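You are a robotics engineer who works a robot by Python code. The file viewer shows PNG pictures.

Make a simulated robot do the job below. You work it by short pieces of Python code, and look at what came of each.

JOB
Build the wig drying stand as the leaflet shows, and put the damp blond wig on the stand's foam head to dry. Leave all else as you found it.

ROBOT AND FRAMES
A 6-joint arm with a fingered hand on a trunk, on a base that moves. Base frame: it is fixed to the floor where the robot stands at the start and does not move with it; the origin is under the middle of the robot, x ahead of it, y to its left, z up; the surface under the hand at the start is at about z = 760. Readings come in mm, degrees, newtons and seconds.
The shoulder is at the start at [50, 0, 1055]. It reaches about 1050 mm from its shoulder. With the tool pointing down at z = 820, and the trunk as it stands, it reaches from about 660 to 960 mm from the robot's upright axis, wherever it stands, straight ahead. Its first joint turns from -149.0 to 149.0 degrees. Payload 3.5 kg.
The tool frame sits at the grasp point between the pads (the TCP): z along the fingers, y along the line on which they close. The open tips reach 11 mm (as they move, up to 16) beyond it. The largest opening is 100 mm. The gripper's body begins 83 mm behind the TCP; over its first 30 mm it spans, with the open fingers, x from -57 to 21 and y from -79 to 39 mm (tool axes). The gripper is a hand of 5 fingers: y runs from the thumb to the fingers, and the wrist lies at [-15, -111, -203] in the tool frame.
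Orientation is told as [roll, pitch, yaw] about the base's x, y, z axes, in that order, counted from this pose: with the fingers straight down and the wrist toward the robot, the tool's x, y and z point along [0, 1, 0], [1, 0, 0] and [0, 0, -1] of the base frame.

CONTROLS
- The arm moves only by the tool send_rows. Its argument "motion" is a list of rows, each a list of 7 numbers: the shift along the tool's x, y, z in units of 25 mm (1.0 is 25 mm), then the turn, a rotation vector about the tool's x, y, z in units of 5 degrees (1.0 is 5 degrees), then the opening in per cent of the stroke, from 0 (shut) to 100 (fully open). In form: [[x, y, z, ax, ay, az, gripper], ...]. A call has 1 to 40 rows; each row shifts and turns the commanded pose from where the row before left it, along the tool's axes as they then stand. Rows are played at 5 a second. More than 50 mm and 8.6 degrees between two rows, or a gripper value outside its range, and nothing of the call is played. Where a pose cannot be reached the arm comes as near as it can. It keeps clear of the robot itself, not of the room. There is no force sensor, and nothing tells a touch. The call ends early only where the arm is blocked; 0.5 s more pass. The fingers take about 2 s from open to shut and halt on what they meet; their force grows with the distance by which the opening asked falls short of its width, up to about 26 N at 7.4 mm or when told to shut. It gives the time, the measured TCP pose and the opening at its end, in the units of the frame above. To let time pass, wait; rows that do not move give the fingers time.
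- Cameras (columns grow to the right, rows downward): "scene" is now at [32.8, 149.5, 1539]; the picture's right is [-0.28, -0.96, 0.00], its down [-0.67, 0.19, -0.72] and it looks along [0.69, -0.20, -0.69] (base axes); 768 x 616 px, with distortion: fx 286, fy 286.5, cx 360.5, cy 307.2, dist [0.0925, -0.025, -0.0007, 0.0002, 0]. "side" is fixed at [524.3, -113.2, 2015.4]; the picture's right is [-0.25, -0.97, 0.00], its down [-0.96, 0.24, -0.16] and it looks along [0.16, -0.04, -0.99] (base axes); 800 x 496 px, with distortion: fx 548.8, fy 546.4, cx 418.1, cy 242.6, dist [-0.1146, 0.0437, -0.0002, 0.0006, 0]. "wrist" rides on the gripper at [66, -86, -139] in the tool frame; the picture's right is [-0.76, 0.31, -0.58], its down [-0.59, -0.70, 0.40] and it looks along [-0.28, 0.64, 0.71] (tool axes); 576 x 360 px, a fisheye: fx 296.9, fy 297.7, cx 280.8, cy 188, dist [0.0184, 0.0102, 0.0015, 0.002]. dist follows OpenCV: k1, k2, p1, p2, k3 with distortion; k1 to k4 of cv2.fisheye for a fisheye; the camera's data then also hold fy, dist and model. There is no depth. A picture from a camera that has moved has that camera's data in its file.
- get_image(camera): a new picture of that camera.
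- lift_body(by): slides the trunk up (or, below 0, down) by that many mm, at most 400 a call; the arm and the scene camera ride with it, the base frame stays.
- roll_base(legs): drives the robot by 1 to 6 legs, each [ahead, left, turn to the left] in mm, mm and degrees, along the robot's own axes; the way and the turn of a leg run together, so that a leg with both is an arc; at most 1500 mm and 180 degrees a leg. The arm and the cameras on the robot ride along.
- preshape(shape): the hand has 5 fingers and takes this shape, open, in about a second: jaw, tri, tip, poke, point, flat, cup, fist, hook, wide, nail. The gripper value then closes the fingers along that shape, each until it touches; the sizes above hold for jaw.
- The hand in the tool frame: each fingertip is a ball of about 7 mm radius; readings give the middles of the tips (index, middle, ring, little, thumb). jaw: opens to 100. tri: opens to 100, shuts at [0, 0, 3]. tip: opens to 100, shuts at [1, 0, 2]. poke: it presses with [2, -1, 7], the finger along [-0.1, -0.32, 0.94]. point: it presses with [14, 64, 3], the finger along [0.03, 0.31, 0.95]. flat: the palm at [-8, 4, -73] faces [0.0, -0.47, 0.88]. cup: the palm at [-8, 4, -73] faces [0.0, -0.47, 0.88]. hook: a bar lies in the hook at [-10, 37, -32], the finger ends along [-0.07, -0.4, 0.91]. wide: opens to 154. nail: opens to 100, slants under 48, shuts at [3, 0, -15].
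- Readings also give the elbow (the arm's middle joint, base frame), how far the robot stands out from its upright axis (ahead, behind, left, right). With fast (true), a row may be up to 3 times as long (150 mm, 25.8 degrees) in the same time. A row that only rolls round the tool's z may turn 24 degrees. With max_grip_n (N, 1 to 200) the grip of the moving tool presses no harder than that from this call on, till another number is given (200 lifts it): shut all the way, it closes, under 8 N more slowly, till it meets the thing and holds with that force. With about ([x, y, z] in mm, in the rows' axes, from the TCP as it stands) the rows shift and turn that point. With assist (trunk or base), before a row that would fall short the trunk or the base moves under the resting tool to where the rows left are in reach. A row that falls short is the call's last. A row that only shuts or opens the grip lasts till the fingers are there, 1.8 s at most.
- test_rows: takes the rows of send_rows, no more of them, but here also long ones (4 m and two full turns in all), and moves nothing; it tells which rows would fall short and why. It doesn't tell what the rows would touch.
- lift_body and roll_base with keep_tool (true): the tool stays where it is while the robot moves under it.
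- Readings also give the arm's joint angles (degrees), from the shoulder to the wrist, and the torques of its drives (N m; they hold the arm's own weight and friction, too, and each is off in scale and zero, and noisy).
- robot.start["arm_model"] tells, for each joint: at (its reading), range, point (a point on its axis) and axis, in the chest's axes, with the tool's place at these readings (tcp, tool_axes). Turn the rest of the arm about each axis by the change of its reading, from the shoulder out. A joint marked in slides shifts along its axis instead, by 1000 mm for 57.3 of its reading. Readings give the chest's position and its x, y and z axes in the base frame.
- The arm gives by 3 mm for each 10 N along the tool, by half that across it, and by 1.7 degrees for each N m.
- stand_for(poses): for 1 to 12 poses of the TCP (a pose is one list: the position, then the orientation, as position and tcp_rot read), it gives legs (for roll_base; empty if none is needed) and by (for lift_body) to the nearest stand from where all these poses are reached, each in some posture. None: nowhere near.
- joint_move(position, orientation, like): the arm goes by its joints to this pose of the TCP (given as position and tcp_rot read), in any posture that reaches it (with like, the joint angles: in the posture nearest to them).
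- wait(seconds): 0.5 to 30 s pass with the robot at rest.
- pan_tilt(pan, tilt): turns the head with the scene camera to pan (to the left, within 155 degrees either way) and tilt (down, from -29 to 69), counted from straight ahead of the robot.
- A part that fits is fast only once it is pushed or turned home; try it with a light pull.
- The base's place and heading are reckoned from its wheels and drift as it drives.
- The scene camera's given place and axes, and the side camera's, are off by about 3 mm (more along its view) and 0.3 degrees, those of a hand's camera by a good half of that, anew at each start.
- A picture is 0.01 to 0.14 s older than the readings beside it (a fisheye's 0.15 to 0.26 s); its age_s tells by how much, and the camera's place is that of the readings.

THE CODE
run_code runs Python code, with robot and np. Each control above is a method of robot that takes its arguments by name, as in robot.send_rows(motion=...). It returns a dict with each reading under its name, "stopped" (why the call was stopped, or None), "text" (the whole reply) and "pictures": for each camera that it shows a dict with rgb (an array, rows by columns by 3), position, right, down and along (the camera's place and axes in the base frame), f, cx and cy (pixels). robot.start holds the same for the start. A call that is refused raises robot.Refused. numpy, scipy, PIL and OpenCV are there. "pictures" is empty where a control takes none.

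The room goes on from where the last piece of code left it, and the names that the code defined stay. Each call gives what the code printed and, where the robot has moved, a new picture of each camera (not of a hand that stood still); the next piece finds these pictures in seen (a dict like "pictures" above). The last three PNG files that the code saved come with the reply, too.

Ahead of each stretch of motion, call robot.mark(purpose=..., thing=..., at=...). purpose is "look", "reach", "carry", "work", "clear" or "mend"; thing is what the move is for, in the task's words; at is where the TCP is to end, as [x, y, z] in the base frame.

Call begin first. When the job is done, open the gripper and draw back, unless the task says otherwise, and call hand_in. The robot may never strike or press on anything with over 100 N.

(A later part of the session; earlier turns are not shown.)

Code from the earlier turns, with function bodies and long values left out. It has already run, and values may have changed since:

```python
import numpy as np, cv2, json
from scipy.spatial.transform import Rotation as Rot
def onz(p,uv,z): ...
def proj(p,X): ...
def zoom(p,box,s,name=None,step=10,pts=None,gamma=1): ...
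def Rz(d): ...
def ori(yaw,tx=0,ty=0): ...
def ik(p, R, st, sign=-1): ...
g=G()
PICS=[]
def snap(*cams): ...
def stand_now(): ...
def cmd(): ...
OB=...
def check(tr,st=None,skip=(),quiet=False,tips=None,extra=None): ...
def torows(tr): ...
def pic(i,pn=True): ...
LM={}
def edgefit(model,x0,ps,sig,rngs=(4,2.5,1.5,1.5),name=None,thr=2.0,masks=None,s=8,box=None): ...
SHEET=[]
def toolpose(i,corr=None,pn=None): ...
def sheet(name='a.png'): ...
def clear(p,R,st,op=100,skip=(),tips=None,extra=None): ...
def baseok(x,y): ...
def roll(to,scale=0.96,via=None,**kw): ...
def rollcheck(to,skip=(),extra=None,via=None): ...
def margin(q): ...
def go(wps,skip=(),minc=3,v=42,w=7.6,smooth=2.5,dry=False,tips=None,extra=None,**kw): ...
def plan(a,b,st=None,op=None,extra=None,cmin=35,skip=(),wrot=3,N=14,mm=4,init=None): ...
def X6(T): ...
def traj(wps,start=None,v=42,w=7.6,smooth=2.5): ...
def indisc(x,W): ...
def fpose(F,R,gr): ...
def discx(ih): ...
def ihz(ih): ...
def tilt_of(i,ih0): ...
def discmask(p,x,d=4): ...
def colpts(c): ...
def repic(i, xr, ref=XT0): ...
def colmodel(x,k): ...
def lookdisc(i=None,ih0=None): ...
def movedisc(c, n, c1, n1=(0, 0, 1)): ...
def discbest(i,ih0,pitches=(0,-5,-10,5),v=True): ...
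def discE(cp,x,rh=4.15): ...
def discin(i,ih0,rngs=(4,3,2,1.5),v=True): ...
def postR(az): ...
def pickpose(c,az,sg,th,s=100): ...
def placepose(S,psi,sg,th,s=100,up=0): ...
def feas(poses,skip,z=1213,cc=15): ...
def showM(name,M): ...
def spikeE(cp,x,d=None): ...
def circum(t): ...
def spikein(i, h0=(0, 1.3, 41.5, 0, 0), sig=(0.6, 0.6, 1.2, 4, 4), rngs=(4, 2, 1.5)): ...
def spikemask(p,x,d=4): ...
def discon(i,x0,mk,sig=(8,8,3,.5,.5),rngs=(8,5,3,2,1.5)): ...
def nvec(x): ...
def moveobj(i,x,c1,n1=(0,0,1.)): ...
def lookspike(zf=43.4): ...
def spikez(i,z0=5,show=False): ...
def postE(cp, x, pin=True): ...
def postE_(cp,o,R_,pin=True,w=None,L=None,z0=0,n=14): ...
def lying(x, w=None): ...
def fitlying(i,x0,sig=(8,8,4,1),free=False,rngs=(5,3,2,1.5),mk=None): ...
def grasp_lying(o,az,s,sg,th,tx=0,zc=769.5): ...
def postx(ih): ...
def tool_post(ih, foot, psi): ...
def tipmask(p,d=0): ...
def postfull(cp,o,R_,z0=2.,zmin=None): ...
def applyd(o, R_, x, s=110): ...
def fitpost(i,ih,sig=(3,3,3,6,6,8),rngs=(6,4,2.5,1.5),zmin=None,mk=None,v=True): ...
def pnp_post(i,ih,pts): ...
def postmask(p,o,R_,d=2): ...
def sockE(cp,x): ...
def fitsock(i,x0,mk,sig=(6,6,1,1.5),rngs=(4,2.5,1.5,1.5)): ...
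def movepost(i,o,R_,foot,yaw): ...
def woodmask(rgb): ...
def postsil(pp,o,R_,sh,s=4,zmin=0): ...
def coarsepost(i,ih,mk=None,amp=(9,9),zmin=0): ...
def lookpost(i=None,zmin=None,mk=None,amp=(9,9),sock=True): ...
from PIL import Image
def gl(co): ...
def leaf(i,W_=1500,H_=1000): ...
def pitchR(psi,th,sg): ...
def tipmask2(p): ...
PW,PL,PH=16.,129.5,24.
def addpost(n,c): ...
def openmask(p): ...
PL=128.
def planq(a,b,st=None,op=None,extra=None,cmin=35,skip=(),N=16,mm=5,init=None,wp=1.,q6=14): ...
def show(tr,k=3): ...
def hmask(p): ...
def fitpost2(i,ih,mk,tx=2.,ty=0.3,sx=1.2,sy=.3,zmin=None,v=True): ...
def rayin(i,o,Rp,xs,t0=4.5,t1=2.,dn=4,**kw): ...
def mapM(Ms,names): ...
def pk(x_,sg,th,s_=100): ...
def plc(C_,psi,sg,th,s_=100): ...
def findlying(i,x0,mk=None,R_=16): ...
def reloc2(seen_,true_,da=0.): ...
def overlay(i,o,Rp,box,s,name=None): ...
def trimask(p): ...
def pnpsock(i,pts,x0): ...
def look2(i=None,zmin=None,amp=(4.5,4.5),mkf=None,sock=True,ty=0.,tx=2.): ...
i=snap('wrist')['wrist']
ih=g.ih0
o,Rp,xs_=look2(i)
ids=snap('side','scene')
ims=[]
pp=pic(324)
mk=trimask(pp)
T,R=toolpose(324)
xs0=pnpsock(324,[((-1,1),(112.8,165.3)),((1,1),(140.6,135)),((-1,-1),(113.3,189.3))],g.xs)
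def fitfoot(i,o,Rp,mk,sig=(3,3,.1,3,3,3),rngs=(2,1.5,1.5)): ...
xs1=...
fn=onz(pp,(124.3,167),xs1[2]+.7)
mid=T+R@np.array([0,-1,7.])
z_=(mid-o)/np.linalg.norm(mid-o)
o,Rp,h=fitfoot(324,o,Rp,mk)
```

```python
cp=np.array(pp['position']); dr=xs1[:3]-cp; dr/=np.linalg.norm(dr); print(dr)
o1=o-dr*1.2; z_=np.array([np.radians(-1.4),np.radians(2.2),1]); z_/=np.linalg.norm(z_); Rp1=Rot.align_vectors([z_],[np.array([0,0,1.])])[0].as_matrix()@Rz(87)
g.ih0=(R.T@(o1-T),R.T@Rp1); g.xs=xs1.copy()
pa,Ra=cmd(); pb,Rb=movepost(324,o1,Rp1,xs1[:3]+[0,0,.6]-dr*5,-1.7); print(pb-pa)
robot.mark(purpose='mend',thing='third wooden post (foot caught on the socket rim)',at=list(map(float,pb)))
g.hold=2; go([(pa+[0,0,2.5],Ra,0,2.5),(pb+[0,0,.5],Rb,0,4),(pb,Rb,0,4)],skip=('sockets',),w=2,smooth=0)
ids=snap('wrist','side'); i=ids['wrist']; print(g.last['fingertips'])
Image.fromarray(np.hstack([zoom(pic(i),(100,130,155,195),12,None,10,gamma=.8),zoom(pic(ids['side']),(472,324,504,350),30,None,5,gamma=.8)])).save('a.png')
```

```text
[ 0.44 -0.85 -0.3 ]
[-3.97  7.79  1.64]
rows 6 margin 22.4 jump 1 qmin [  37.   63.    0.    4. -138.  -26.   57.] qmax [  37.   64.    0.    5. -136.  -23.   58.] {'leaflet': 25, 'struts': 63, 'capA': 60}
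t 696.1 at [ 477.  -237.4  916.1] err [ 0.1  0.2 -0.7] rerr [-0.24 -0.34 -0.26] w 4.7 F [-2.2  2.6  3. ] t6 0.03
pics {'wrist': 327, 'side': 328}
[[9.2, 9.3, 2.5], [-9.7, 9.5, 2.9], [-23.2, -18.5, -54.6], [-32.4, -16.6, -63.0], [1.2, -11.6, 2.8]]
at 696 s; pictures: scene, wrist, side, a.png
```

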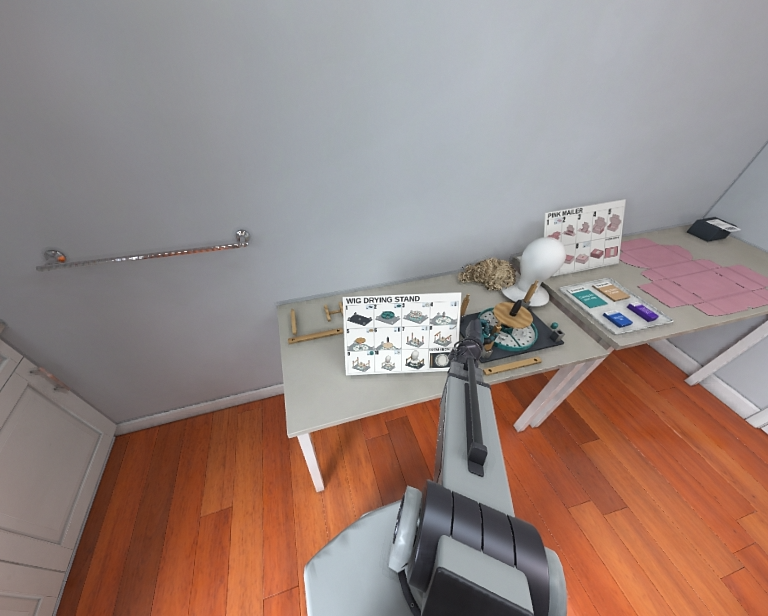

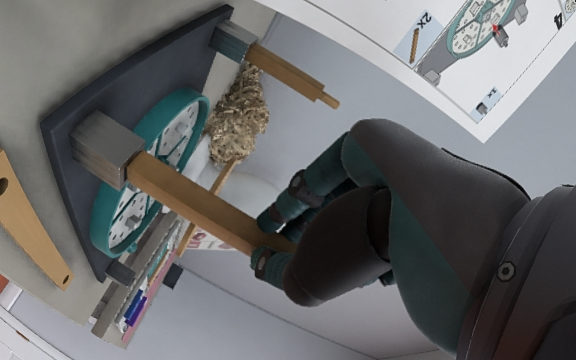

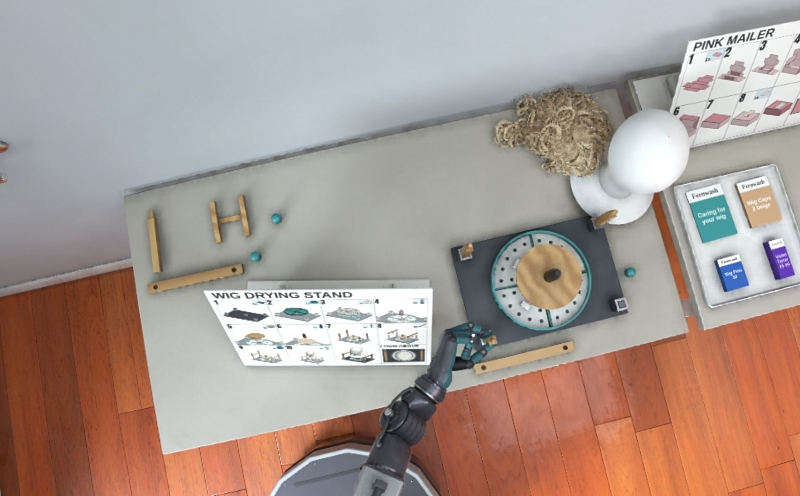

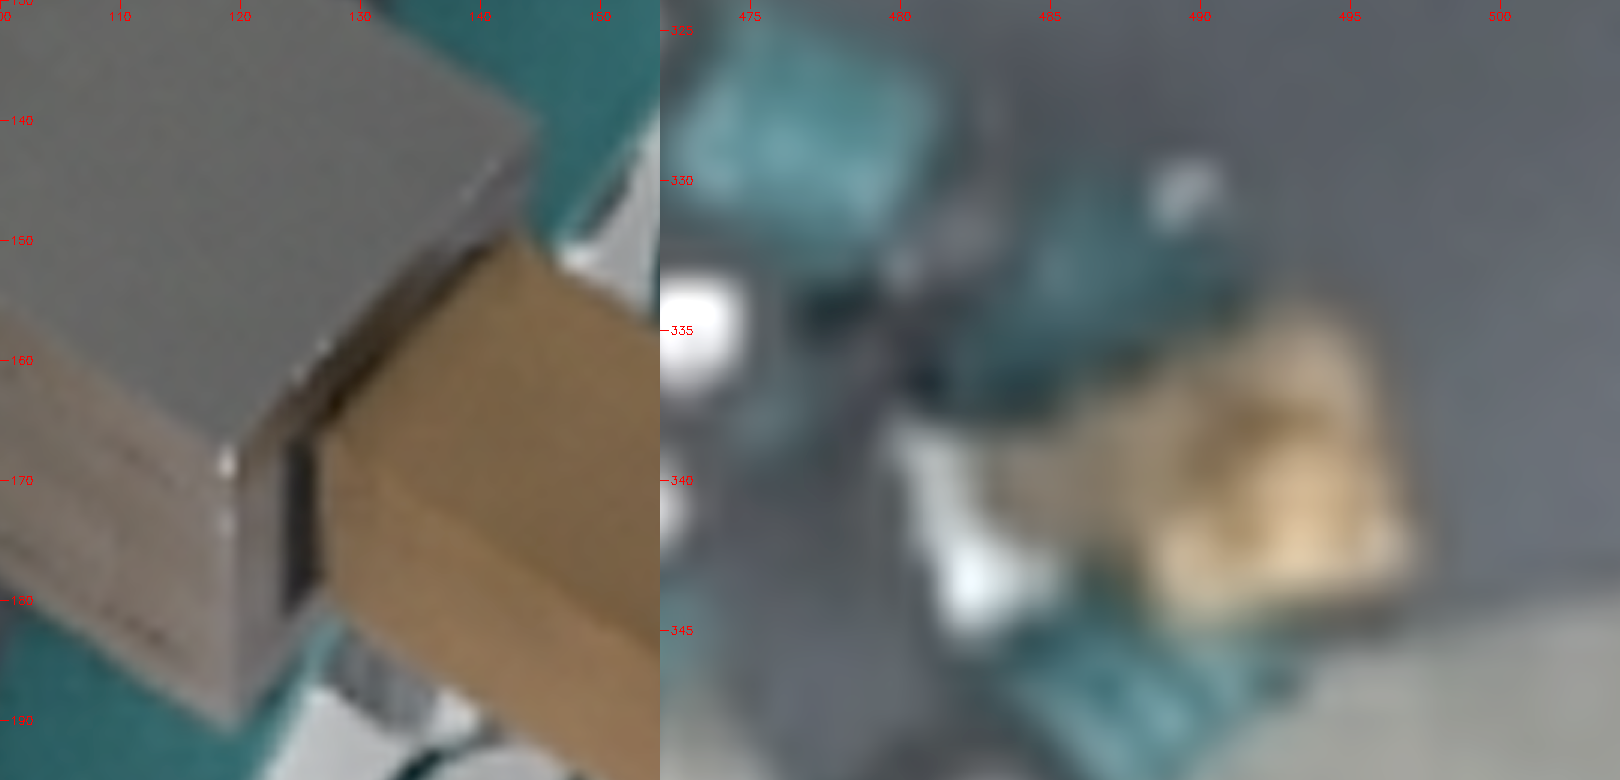

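```python
pp=pic(i); SHEET.clear()
xs0=pnpsock(i,[((-1,1),(118.8,168)),((1,1),(145.2,140)),((-1,-1),(119.3,191.5))],g.xs)
wm=cv2.dilate((woodmask(pp['rgb'])>.6).astype(np.uint8),np.ones((3,3),np.uint8))
xs1=fitsock(i,xs0,mk|wm,rngs=(1.5,1.5),sig=(3,3,1,1))
for hgt in (0,1,2,3):
    fn=onz(pp,(126.3,166),xs1[2]+hgt+.7); o=np.r_[fn[:2]+[7.8,-8.2],xs1[2]+hgt]; print(hgt,(o-xs1[:3]).round(1))
T,R=toolpose(i); o=np.r_[onz(pp,(126.3,166),xs1[2]+1.7)[:2]+[7.8,-8.2],xs1[2]+1]
o,Rp,h=fitfoot(i,o,R@g.ih0[1],mk,sig=(3,3,1,3,3,3)); print('foot - socket',o-xs1[:3]); sheet('b.png')
for nm,u,z in (('top',(492.3,339.8),945),('footedge',(482.3,340),817),('holeedge',(481.9,337.8),816)): print(nm,onz(pic(ids['side']),u,z).round(1))
```

```text
pnp [ 480.25 -250.97  816.46   -1.27] 0.23
327 socket [ 479.88 -250.22  816.93   -1.54] n 37 rms 0.34 [0.45 0.78 0.34 0.76]
0 [0.9 0.9 0. ]
1 [-0.4  3.4  1. ]
2 [-1.7  5.9  2. ]
3 [-3.1  8.4  3. ]
327 foot [ 479.56 -246.45  818.38] lean [-0.53 -0.35] yaw 0.5 rms 0.19 tips [[8.6, -7.6, 88.0], [4.9, -8.1, 106.5], [7.3, 13.2, 96.2]] [0.48 0.88 0.3  0.86 0.43 0.38]
foot - socket [-0.32  3.77  1.44]
top [ 472.1 -246.3  945. ]
footedge [ 471.1 -241.4  817. ]
holeedge [ 475.8 -241.9  816. ]
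at 696 s; pictures: b.png
```

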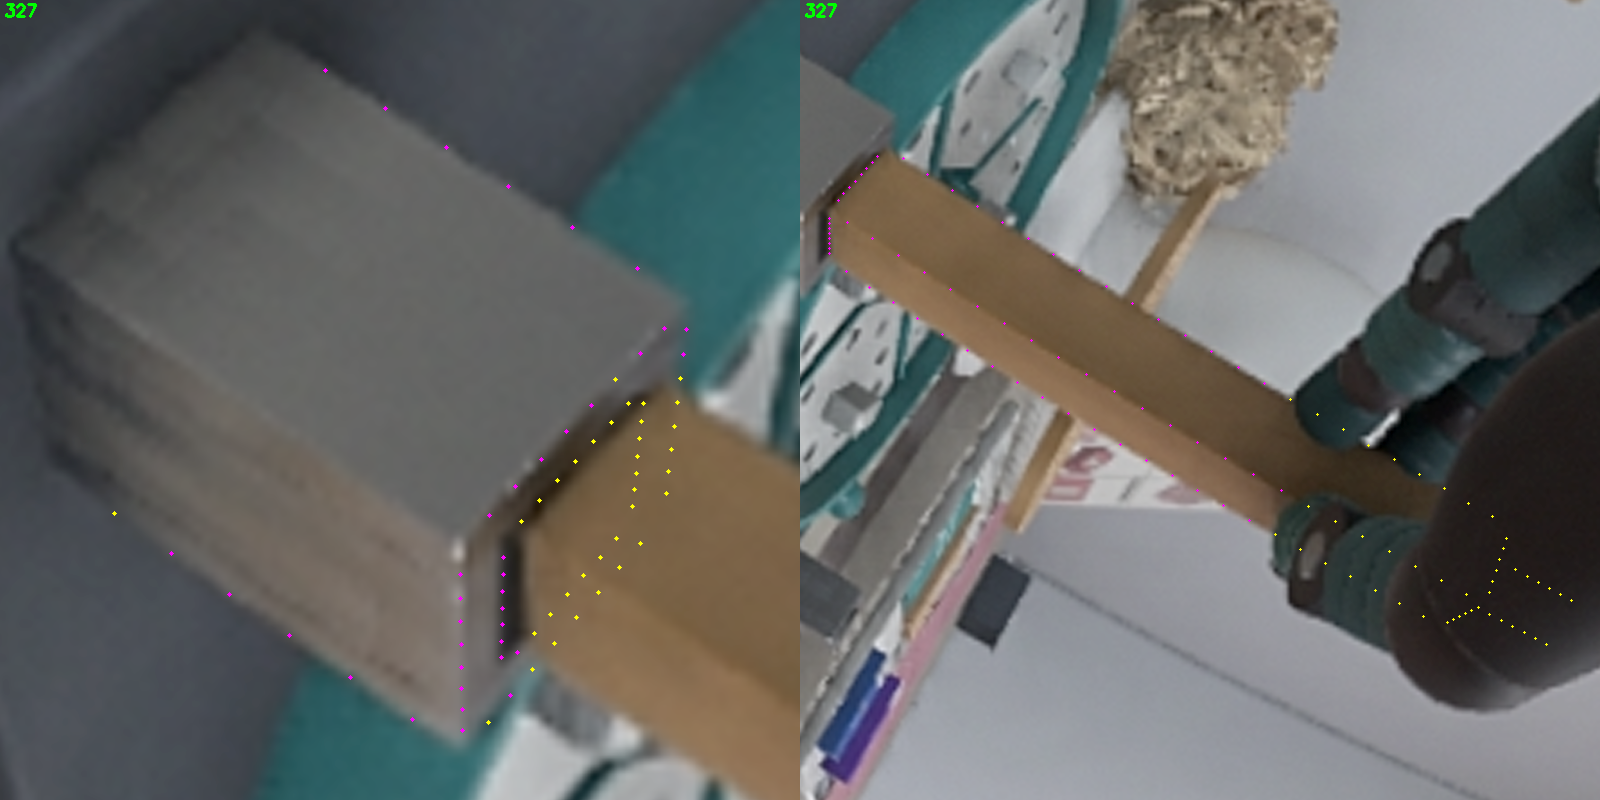

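```python
g.ih0=h; g.xs=xs1.copy(); pa,Ra=cmd(); g.hold=2
go([(pa+[-.8,-1.,0],Ra,0,1.5),(pa+[-.3,-2.2,-1.2],Ra,0,1),(pa+[-.3,-2.4,-5],Ra,0,1.5)],skip=('sockets',),smooth=0)
ids=snap('wrist','side'); i=ids['wrist']; print(g.last['fingertips'])
Image.fromarray(np.hstack([zoom(pic(i),(100,130,155,195),12,None,10,gamma=.8),zoom(pic(ids['side']),(472,324,504,350),30,None,5,gamma=.8)])).save('a.png')
```

```text
rows 8 margin 22.4 jump 0 qmin [  37.   63.    0.    4. -137.  -23.   57.] qmax [  37.   64.    0.    4. -136.  -23.   58.] {'leaflet': 25, 'struts': 68, 'capA': 64}
t 697.9 at [ 478.  -241.3  911.2] err [ 1.4 -1.2 -0.6] rerr [-0.13  0.16 -0.16] w 4.9 F [-3.2  3.3  0. ] t6 -0.08
pics {'wrist': 329, 'side': 330}
[[8.6, 8.8, 3.1], [-9.7, 9.5, 2.9], [-23.2, -18.5, -54.6], [-32.4, -16.6, -63.0], [-1.3, -11.1, 3.3]]
at 698 s; pictures: scene, wrist, side, a.png
```

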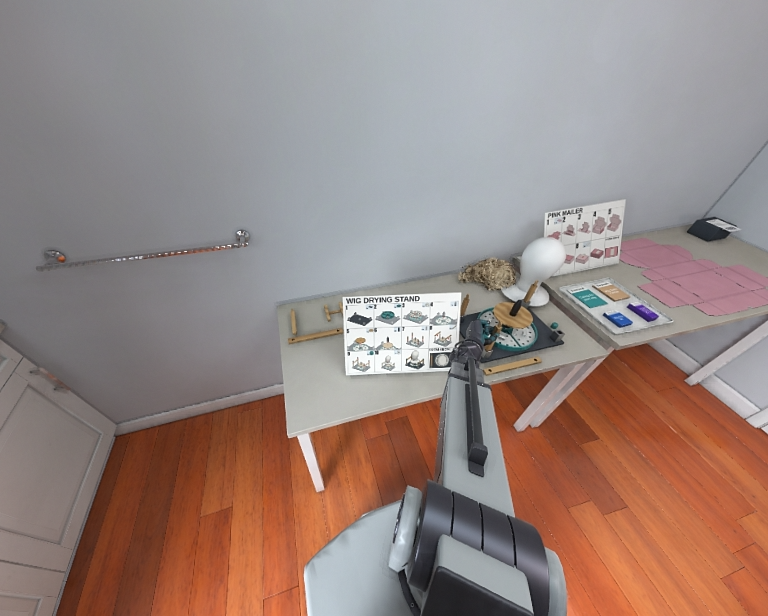

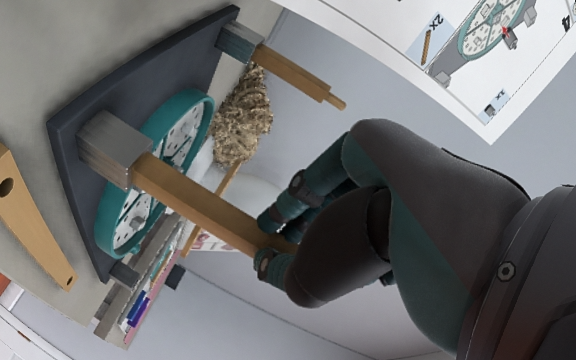

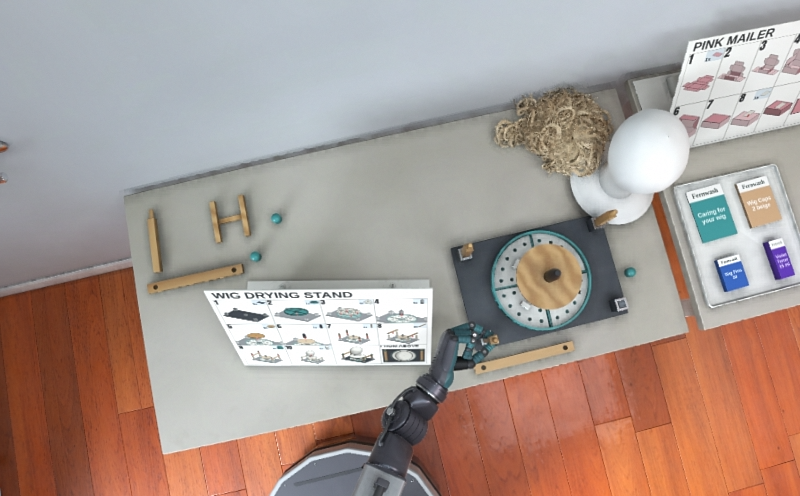

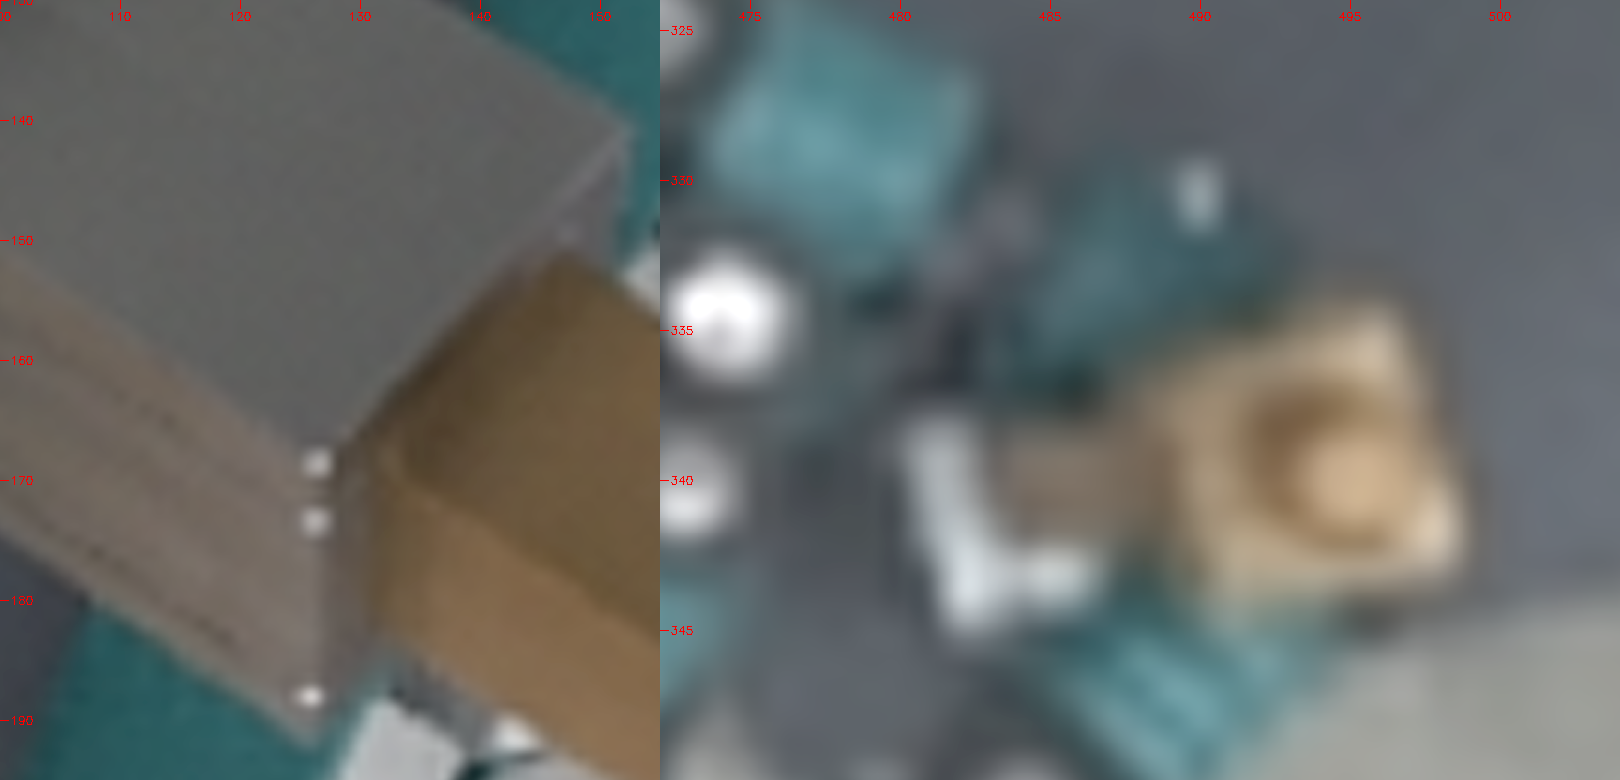

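```python
pa,Ra=cmd(); g.hold=1
robot.mark(purpose='carry',thing='third wooden post into the front left socket',at=list(map(float,pa+[0,0,-40])))
go([(pa+[0.3,0,-8],Ra,0,4),(pa+[0.5,0,-33],Ra,0,8),(pa+[0.5,0,-40],Ra,0,3.5)],skip=('sockets',),smooth=0)
ids=snap('wrist','side','scene'); i=ids['wrist']; print(g.last['fingertips'])
X_=np.array([[474.3,-251.3,z] for z in (816,905,929)]); Xw=np.array([[479.9,-250.2,z] for z in (816,905,929)])
u=np.round(proj(pic(ids['scene']),Xw[1:2]).ravel())
Image.fromarray(np.hstack([zoom(pic(ids['scene']),(u[0]-20,u[1]-20,u[0]+20,u[1]+32),15,None,10,gamma=.8,pts=proj(pic(ids['scene']),Xw)),zoom(pic(ids['side']),(472,324,504,350),30,None,5,gamma=.8,pts=proj(pic(ids['side']),X_))])).save('a.png')
```

```text
rows 9 margin 21.8 jump 1 qmin [  37.   60.    0.    4. -142.  -26.   58.] qmax [  37.   63.    0.    5. -138.  -23.   63.] {'table': 50, 'leaflet': 13, 'struts': 56, 'capA': 25}
t 699.8 at [ 478.2 -241.8  871.8] err [ 1.1 -1.7 -0. ] rerr [-0.23  0.16 -0.15] w 4.9 F [-3.3  3.8  6.2] t6 0.13
pics {'wrist': 331, 'side': 332, 'scene': 333}
[[8.6, 8.8, 3.1], [-9.7, 9.5, 2.9], [-23.2, -18.5, -54.6], [-32.4, -16.6, -63.0], [-1.3, -11.1, 3.3]]
at 700 s; pictures: scene, wrist, side, a.png
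```

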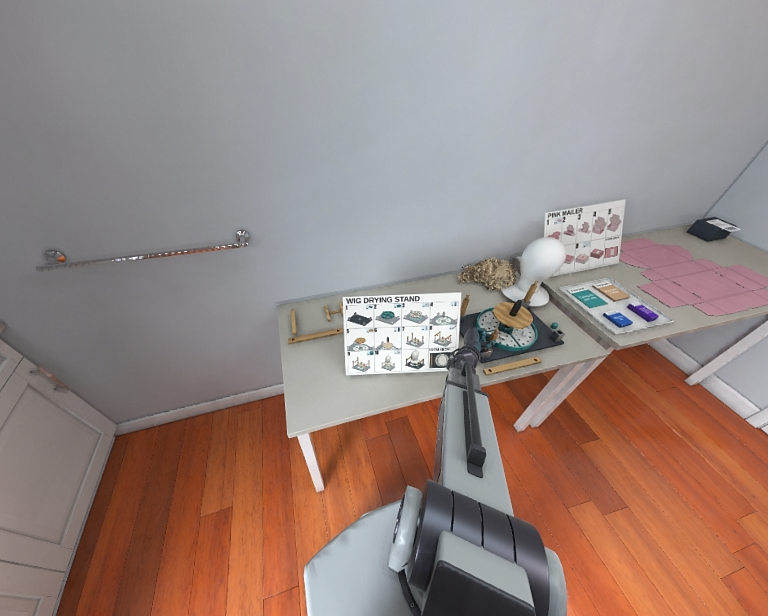

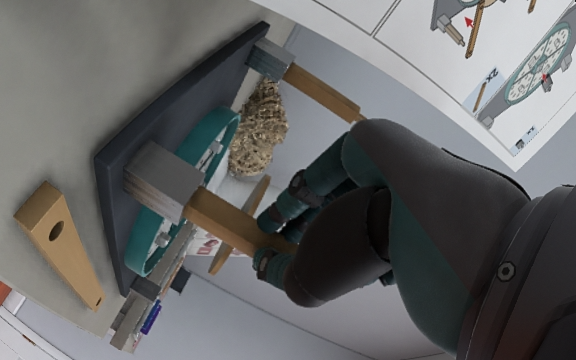

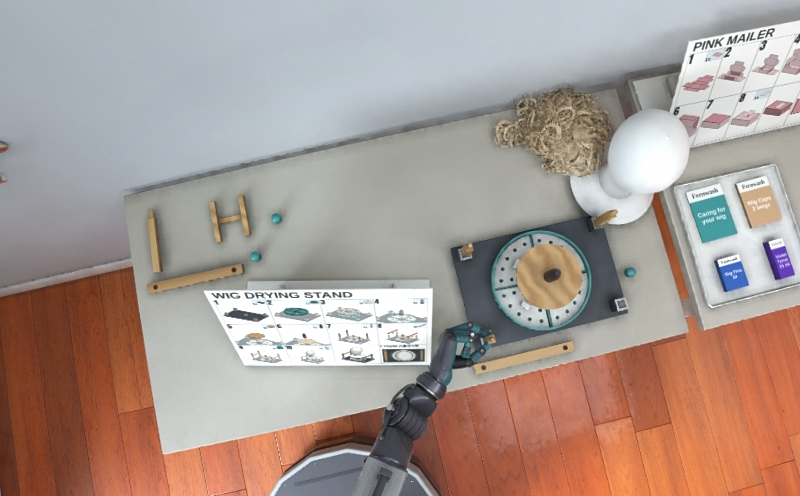

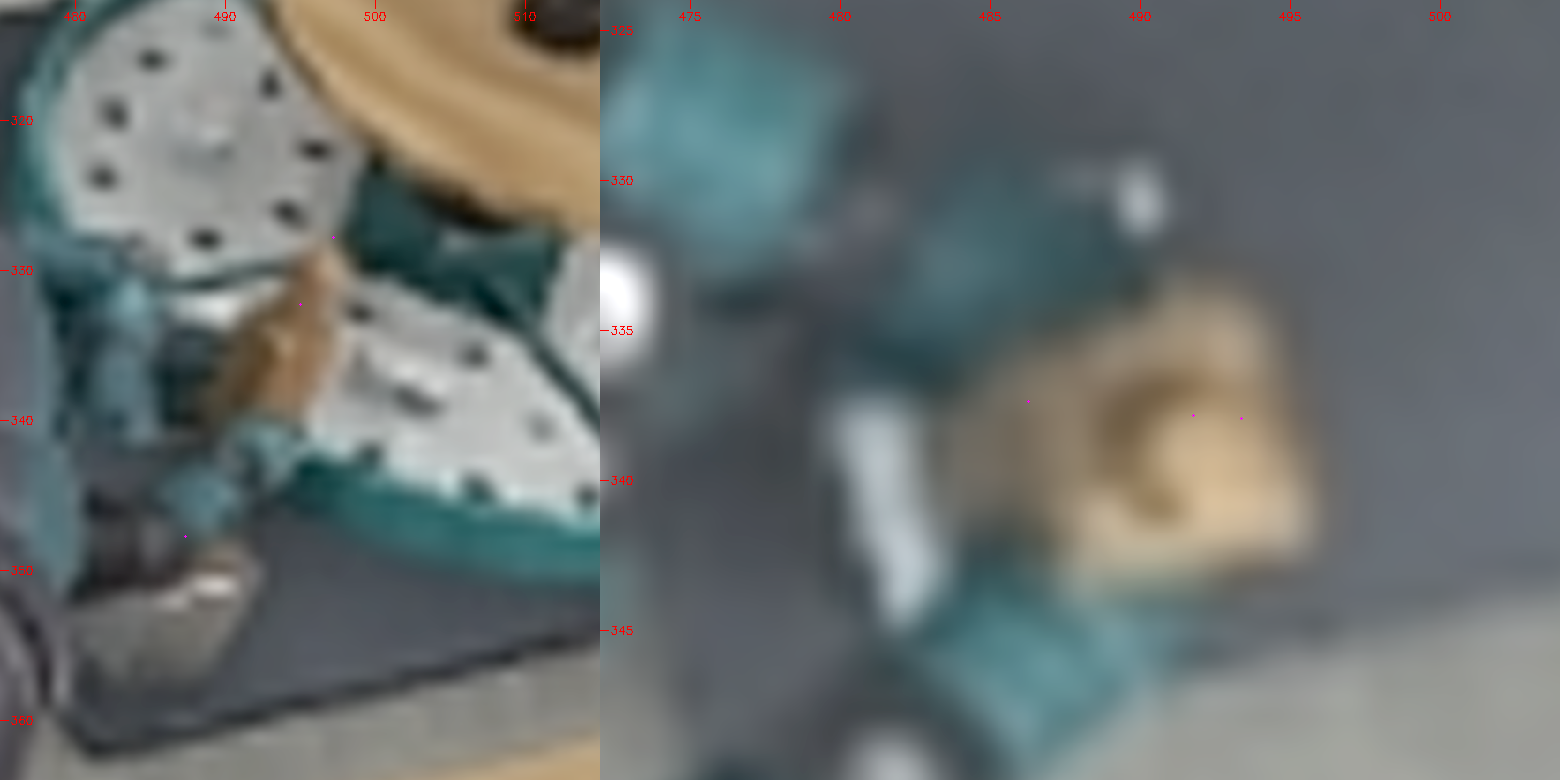

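```python
reloc2((479.9,-250.4),(474.5,-251),0.5); addpost('FL',(474.5,-251)); OB.pop('postBL'); addpost('BL',(664,-254.3)); OB.pop('postBR'); addpost('BR',(658.7,-564))
x2c=np.array([804.5,443.3,-2.9,760.3])
for S_ in ([105,315],[112,300],[118,288],[125,275]):
  for dz in (0,-50):
    S2=S_+[0,1213+dz]; out=[]
    for s_,th in ((105,0),(112,0),(112,3)):
        gp=grasp_lying(x2c,x2c[2],s_,-1,th); out.append((float(round(margin(ik(*gp,S2)[0]),1)),{k:round(v) for k,v in clear(*gp,S2,30,('table',)).items() if v<40}))
    print(S2,round(baseok(*S_)),out)
for S_ in ([-50,-100],[-80,-100],[-100,-50],[-100,-150],[-130,0],[-150,50],[-150,100]):
    S2=S_+[0,1213]; pl=placepose((468.5,-561),-91,-1,0,112)
    print(S_,[(float(round(margin(ik(*P_,S2)[0]),1)),np.round(ik(*P_,S2)[0][[3,4,5,6]]).astype(int).tolist(),{k:round(v) for k,v in clear(*P_,S2,30,('table',)).items() if v<45}) for P_ in (pl,(pl[0]+[0,0,55],pl[1]))])
```

```text
corr [ 3.48 -2.97 -1.08] stand [ -83.8  250.2    0.3 1212.7]
[105, 315, 0, 1213] 13 [(3.8, {'leaflet': 32}), (1.5, {'leaflet': 32}), (-2.0, {'wall': 31, 'leaflet': 32})]
[105, 315, 0, 1163] 13 [(8.2, {'leaflet': 30}), (5.9, {'leaflet': 30}), (2.4, {'wall': 31, 'leaflet': 30})]
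[112, 300, 0, 1213] 14 [(5.9, {'leaflet': 27}), (3.6, {'leaflet': 27}), (0.1, {'wall': 31, 'leaflet': 27})]
[112, 300, 0, 1163] 14 [(10.4, {'leaflet': 25}), (8.1, {'leaflet': 25}), (4.5, {'wall': 31, 'leaflet': 24})]
[118, 288, 0, 1213] 14 [(7.6, {'leaflet': 23}), (5.4, {'leaflet': 23}), (1.9, {'wall': 31, 'leaflet': 23})]
[118, 288, 0, 1163] 14 [(12.1, {'leaflet': 21}), (9.9, {'leaflet': 21}), (6.3, {'wall': 31, 'leaflet': 21})]
[125, 275, 0, 1213] 15 [(9.6, {'leaflet': 19}), (7.4, {'leaflet': 19}), (3.9, {'wall': 31, 'leaflet': 18})]
[125, 275, 0, 1163] 15 [(14.1, {'leaflet': 17}), (11.9, {'leaflet': 17}), (8.3, {'wall': 31, 'leaflet': 16})]
[-50, -100] [(15.0, [3, -149, -40, 65], {'column': 24}), (9.6, [2, -145, -35, 61], {})]
[-80, -100] [(18.2, [5, -145, -39, 62], {'column': 24}), (16.9, [3, -141, -35, 57], {})]
[-100, -50] [(15.5, [7, -148, -36, 63], {'column': 24}), (19.4, [5, -145, -32, 59], {})]
[-100, -150] [(17.8, [4, -137, -43, 55], {'column': 24}), (14.8, [3, -133, -40, 50], {})]
[-130, 0] [(13.7, [9, -150, -33, 64], {'column': 24}), (17.7, [8, -146, -29, 60], {})]
[-150, 50] [(10.8, [12, -153, -30, 66], {'column': 24}), (14.7, [10, -149, -26, 62], {})]
[-150, 100] [(5.2, [14, -159, -27, 71], {'column': 24}), (8.6, [12, -155, -24, 67], {})]
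at 700 s; pictures: none, as the robot has not moved
```

```python
pa,Ra=cmd(); up=(pa+[-8,12,70],Ra); gp=grasp_lying(x2c,x2c[2],110,-1,0); pre=(np.array([600.,300,1085]),ori(60,0,0))
pth=plan(up,pre,op=34,cmin=45)
wps=[(pa+[0,0,2],Ra,28),(up[0],Ra,32,25)]+[(p_,R_,36) for p_,R_ in pth]
g.hold=0; tr=go(wps,dry=True,skip=('postFL',)); show(tr,2); check(tr[5:]);
```

```text
plan cost 0.2 viol 0.0 [ -6. -31.  17.  -5. -13.   8.  -5.  -6.   5.   5.   7.  -4.   3.   3.  -2.]
rows 23 margin 3.8 jump 42 qmin [   6.   60.    0.    1. -142.  -81.  -67.] qmax [ 37.  97.   0.   7.  34. -16.  63.] {'table': 50, 'leaflet': 17, 'struts': 51, 'sockets': 40, 'capA': 27}
[[472, -241, 872], [471, -240, 878], [467, -234, 914], [466, -215, 954], [475, -175, 983], [493, -114, 1005], [516, -39, 1018], [538, 39, 1030], [555, 116, 1047], [572, 194, 1065], [591, 269, 1080], [600, 300, 1085]]
[[-142, -26, 63], [-142, -25, 62], [-137, -23, 57], [-108, -16, 29], [-36, -22, -41], [-13, -39, -60], [-3, -51, -63], [5, -59, -65], [14, -66, -67], [22, -73, -67], [30, -79, -66], [34, -81, -66]]
rows 18 margin 3.8 jump 42 qmin [   6.   66.    0.    1. -129.  -81.  -67.] qmax [ 36.  97.   0.   7.  34. -16.  50.] {'leaflet': 41, 'struts': 51, 'postFL': 14}
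at 700 s; pictures: none, as the robot has not moved
```

```python
pth=planq(up,pre,op=34,cmin=45,q6=22)
wps=[(pa+[0,0,2],Ra,28),(up[0],Ra,32,25)]+[(p_,R_,36) for p_,R_ in pth]
g.hold=0; tr=go(wps,dry=True,skip=('postFL',)); show(tr,2); m_,cl_,j_=check(tr[5:])
assert j_<29 and min(cl_.values())>10
robot.mark(purpose='clear',thing='third wooden post in the front left socket',at=list(map(float,up[0])))
go(wps,skip=('postFL',))
robot.mark(purpose='reach',thing='fourth wooden post',at=list(map(float,gp[0])))
rollcheck((110,300)); print(stand_now())
```

```text
planq cost 2.1 viol 0.0 [-1.  3. -3. -2. -5.  2. -0. -3.  2. -1. -1. -0.  0. -0. -1.  0.  1. -0.]
rows 27 margin 9.2 jump 13 qmin [   6.   60.    0.    3. -142.  -81.  -66.] qmax [ 37.  97.   0.   7.  34. -23.  63.] {'table': 50, 'leaflet': 17, 'struts': 48, 'sockets': 40, 'capA': 27}
[[472, -241, 872], [471, -240, 878], [467, -234, 914], [465, -224, 958], [468, -201, 989], [479, -154, 1007], [499, -94, 1018], [520, -31, 1026], [541, 31, 1033], [560, 93, 1041], [576, 155, 1050], [589, 217, 1062], [597, 276, 1078], [600, 300, 1085]]
[[-142, -26, 63], [-142, -25, 62], [-137, -23, 57], [-119, -29, 42], [-93, -43, 24], [-70, -54, 9], [-51, -61, -4], [-34, -65, -15], [-19, -68, -25], [-6, -71, -35], [7, -74, -45], [18, -77, -54], [29, -80, -62], [34, -81, -66]]
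rows 22 margin 9.2 jump 13 qmin [   6.   65.    0.    3. -130.  -81.  -66.] qmax [ 36.  97.   0.   7.  34. -24.  51.] {'leaflet': 40, 'struts': 48, 'postFL': 11}
rows 27 margin 9.2 jump 13 qmin [   6.   60.    0.    3. -142.  -81.  -66.] qmax [ 37.  97.   0.   7.  34. -23.  63.] {'table': 50, 'leaflet': 17, 'struts': 48, 'sockets': 40, 'capA': 27}
t 706.1 at [ 601.3  300.2 1084.7] err [ 1.3  0.2 -0.3] rerr [-0.14 -0.04 -0.18] w 36.6 F [-0.2 -0.4  1.2] t6 0.04
roll clear {'leaflet': 65}
[np.float64(-84.02413627733254), np.float64(251.53310076111157), np.float64(0.31623134370219397), np.float64(1212.9)]
at 706 s; pictures: scene, wrist, side
```

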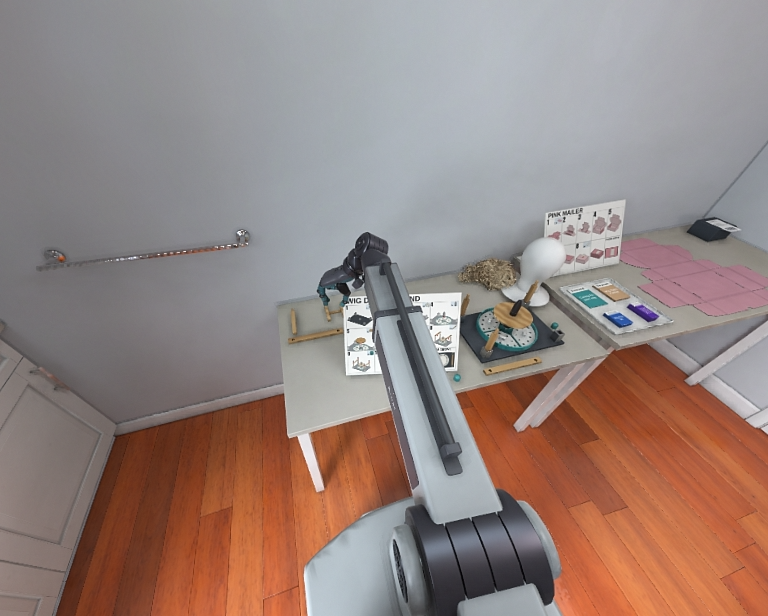

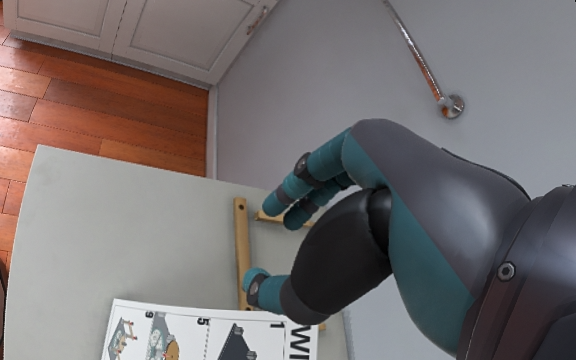

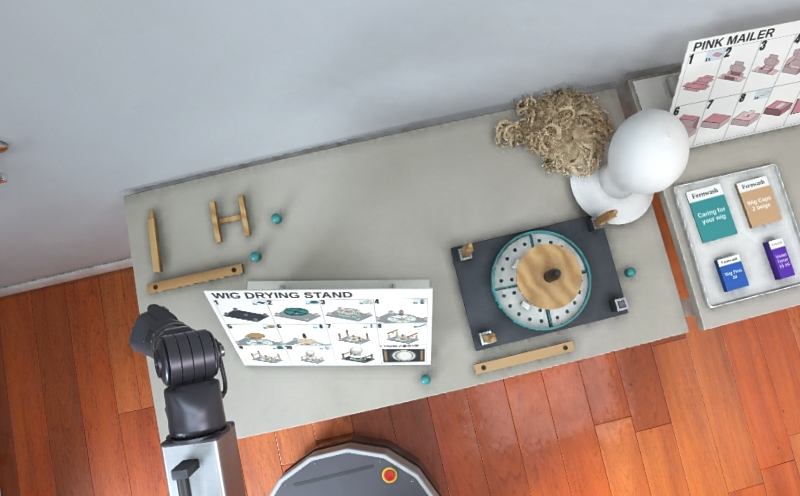

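```python
roll((108,300),scale=0.97)
ids=snap('wrist','side'); i=ids['wrist']; pp=pic(i); SHEET.clear()
o,Rp=lying(x2c); zoom(pp,(60,100,360,360),4,'a.png',20,pts=proj(pp,np.r_[o+postfull(pp['position'],o,Rp)[:,:3]@Rp.T,[[771,455,772],[765,265.5,772],LM['LTL']]]));
```

```text
stand 13 [ 106.6  298.9    0.5 1213.8] None
t 707.8 at [ 789.1  351.3 1085.6] err [0. 0. 0.] rerr [0. 0. 0.] w 36.6 F [-0.5 -0.6  1.2] t6 -0.03
pics {'wrist': 334, 'side': 335}
at 708 s; pictures: scene, wrist, side, a.png
```

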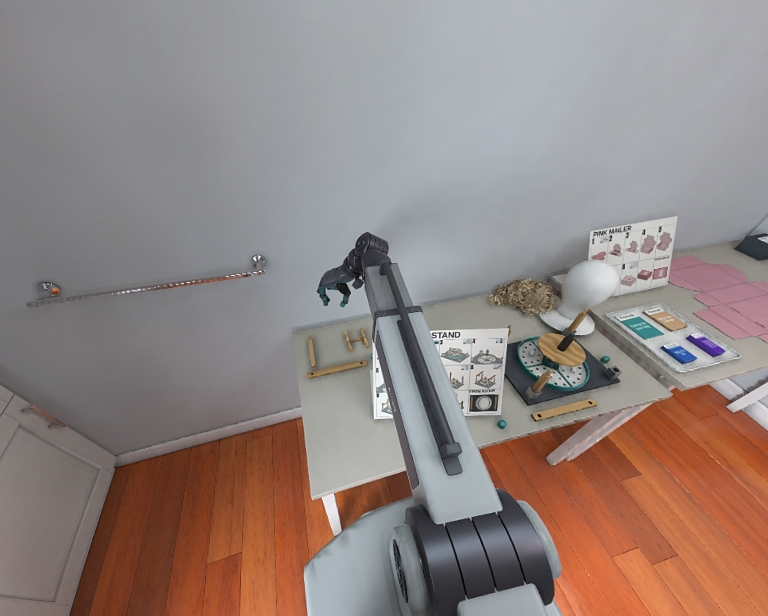

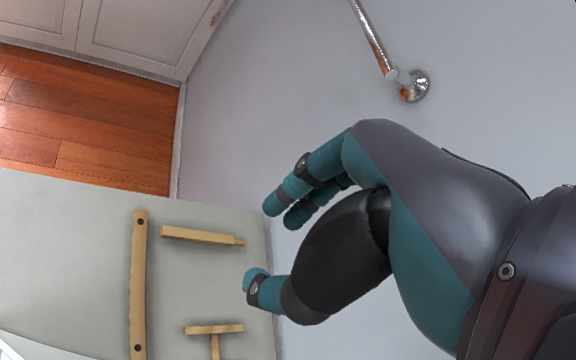

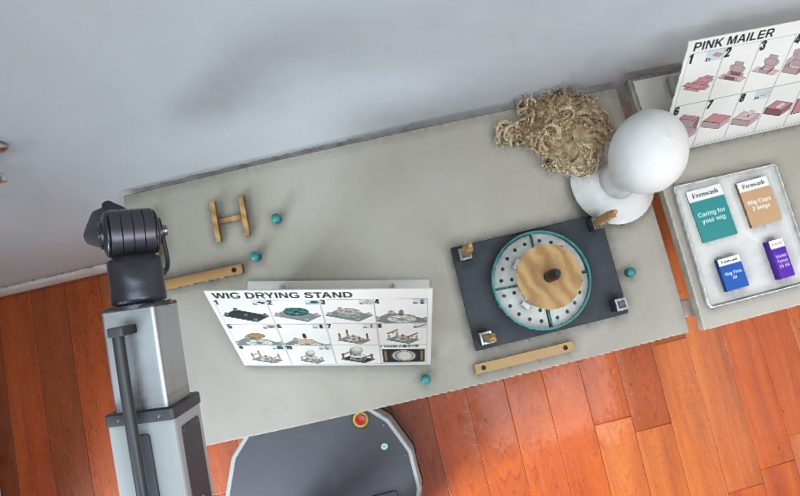

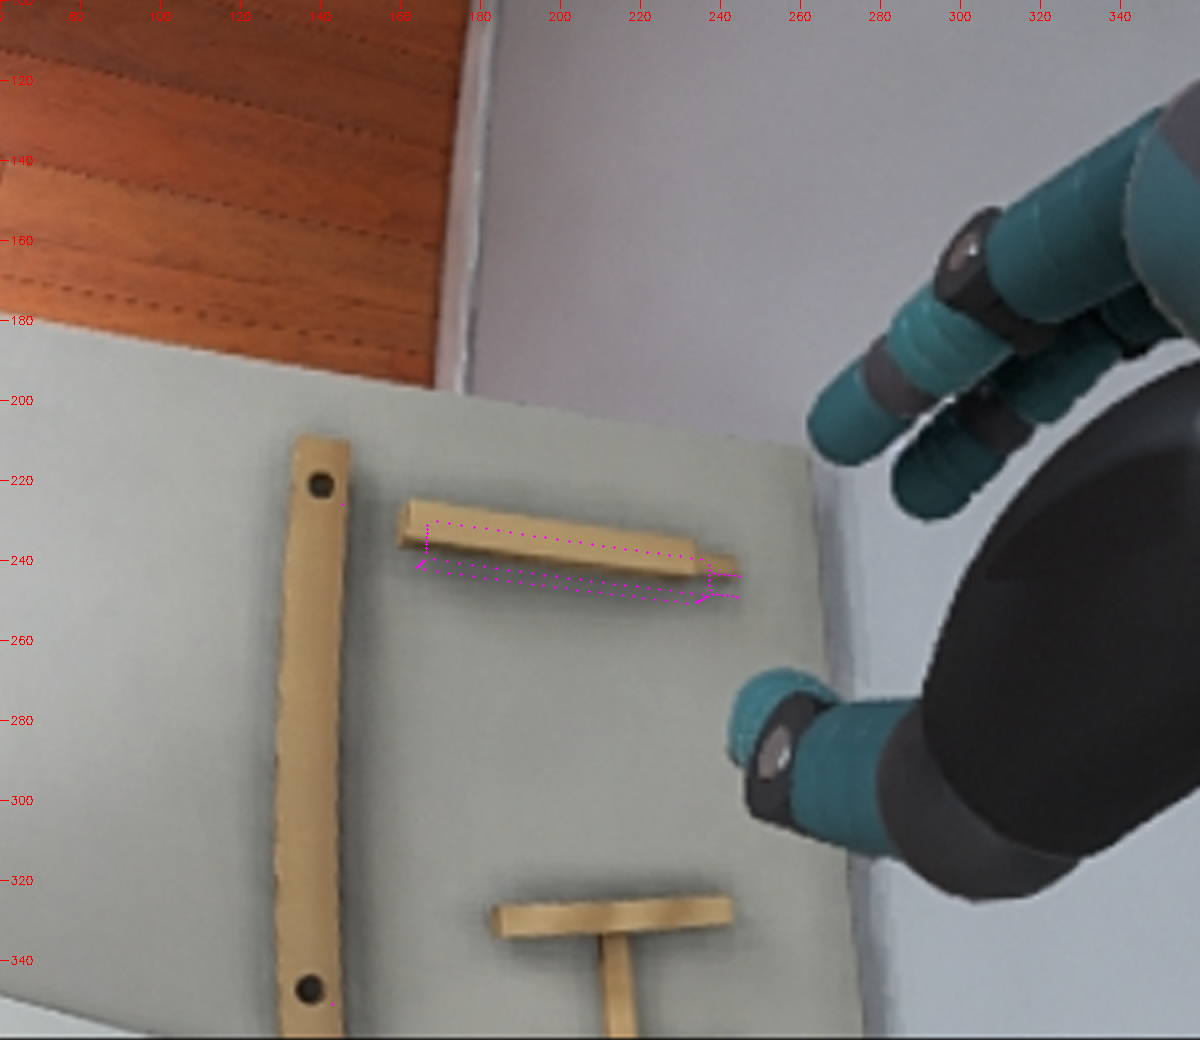

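```python
h0=onz(pp,(140.3,221.2),772); h1=onz(pp,(137.5,347.2),772); print(h0,h1,np.linalg.norm(h0-h1),np.degrees(np.arctan2(*(h0-h1)[[1,0]])),np.degrees(np.arctan2(189.5,6.5)))
reloc2((h0+h1)/2,(767.5,360),-0.5)
pa,Ra=cmd(); gp=grasp_lying(x2c,x2c[2],110,-1,0); hv=(gp[0]+[0,0,42],gp[1]); st=stand_now()
print(margin(ik(*gp,st)[0]),clear(*gp,st,30),baseok(*st[:2]))
pth=plan((pa,Ra),hv,op=36,cmin=40); wps=[(p_,R_,36) for p_,R_ in pth]
g.hold=2; tr=go(wps,dry=True); show(tr,2)
print(robot.test_rows(motion=torows(traj(wps+[(gp[0],gp[1],36)])))['text'])
```

```text
[762.02 461.86 772.  ] [757.37 271.31 772.  ] 190.60321460627446 88.6014438706325 88.03547961668659
corr [ 8.09 -2.94 -1.58] stand [ 113.8  298.1    0.  1213.8]
4.765914121694847 {'table': 0.8999999999999773, 'table2': 1046.9457992712842, 'wall': 43.29839176935832, 'leaflet': 26.656027502248424, 'leaflet2': 1056.0927373729278, 'head': 850.2227241759158, 'wig': 699.3382026835062, 'struts': 81.2874693921106, 'tray': 619.7721900497627, 'sockets': 549.9448951792616, 'towel': 191.66193042265598, 'column': 636.7343074588731, 'spk2': 679.0641947744172, 'rest': 98.67083412935224, 'rail2': 116.08036651549287, 'capA': 450.0471410524296, 'capB': 909.3385169772, 'postFL': 525.5008022036441, 'postBL': 533.5285720570843, 'postBR': 839.0571436441843} 13.131812450672385
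plan cost 0.0 viol 0.0 [ 2.  6.  1. -1. -3. -0.  1.  2.  0. -3.  0.  0.  2. -0. -0.]
rows 12 margin 7.1 jump 4 qmin [ -2.  76.   0.   7.  33. -81. -95.] qmax [  5.  96.   0.  18.  38. -75. -66.] {'table': 43, 'wall': 43, 'leaflet': 31}
[[800, 347, 1078], [825, 368, 1023], [857, 395, 952], [889, 423, 881], [912, 437, 823], [915, 438, 815]]
[[34, -81, -66], [34, -78, -72], [33, -76, -79], [34, -75, -86], [38, -75, -94], [38, -75, -95]]
every row is in reach
fingertips at the last pose, as now bent (base frame): [[886.0, 490.0, 768.0], [904.0, 489.0, 768.0], [918.0, 448.0, 812.0], [927.0, 448.0, 820.0], [894.0, 438.0, 769.0]]
at 708 s; pictures: scene, wrist, side
```

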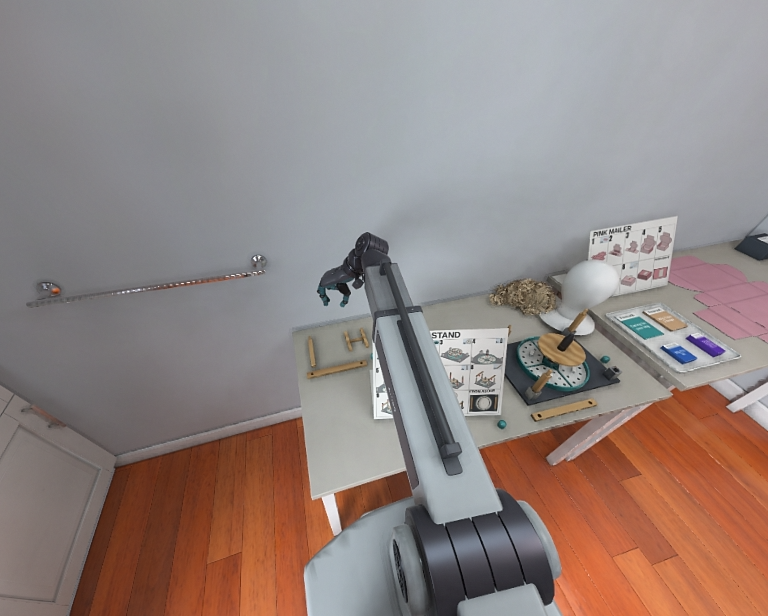

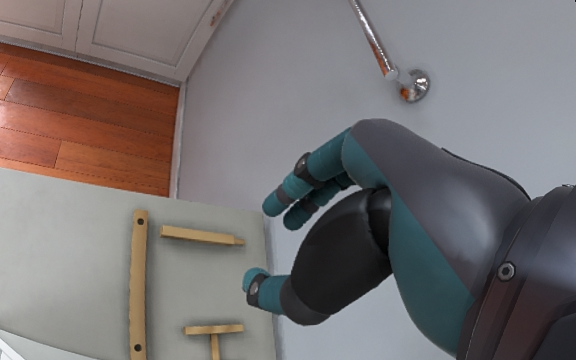

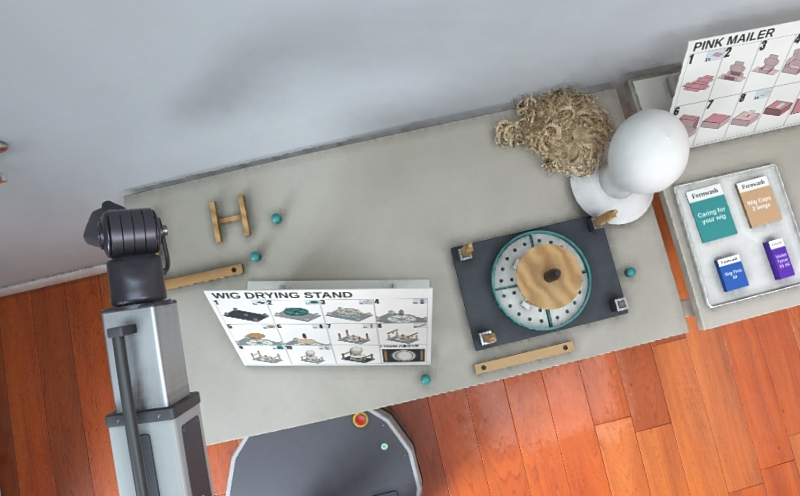

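```python
go(wps)
ids=snap('wrist','side'); i=ids['wrist']; pp=pic(i); SHEET.clear()
y2=findlying(i,x2c,openmask(pp),R_=8); sheet('b.png')
```

```text
rows 12 margin 7.1 jump 4 qmin [ -2.  76.   0.   7.  33. -81. -95.] qmax [  5.  96.   0.  18.  38. -75. -66.] {'table': 43, 'wall': 43, 'leaflet': 31}
t 710.3 at [915.9 436.2 813.7] err [ 1.  -1.5 -1.2] rerr [-0.3   0.02 -0.08] w 36.6 F [-0.1 -0.2  0.4] t6 0.01
pics {'wrist': 336, 'side': 337}
336 post [807.09 445.38  -3.1  760.2 ] n 26 rms 0.38 [0.12 0.34 0.2  0.39]
at 710 s; pictures: scene, wrist, side, b.png
```

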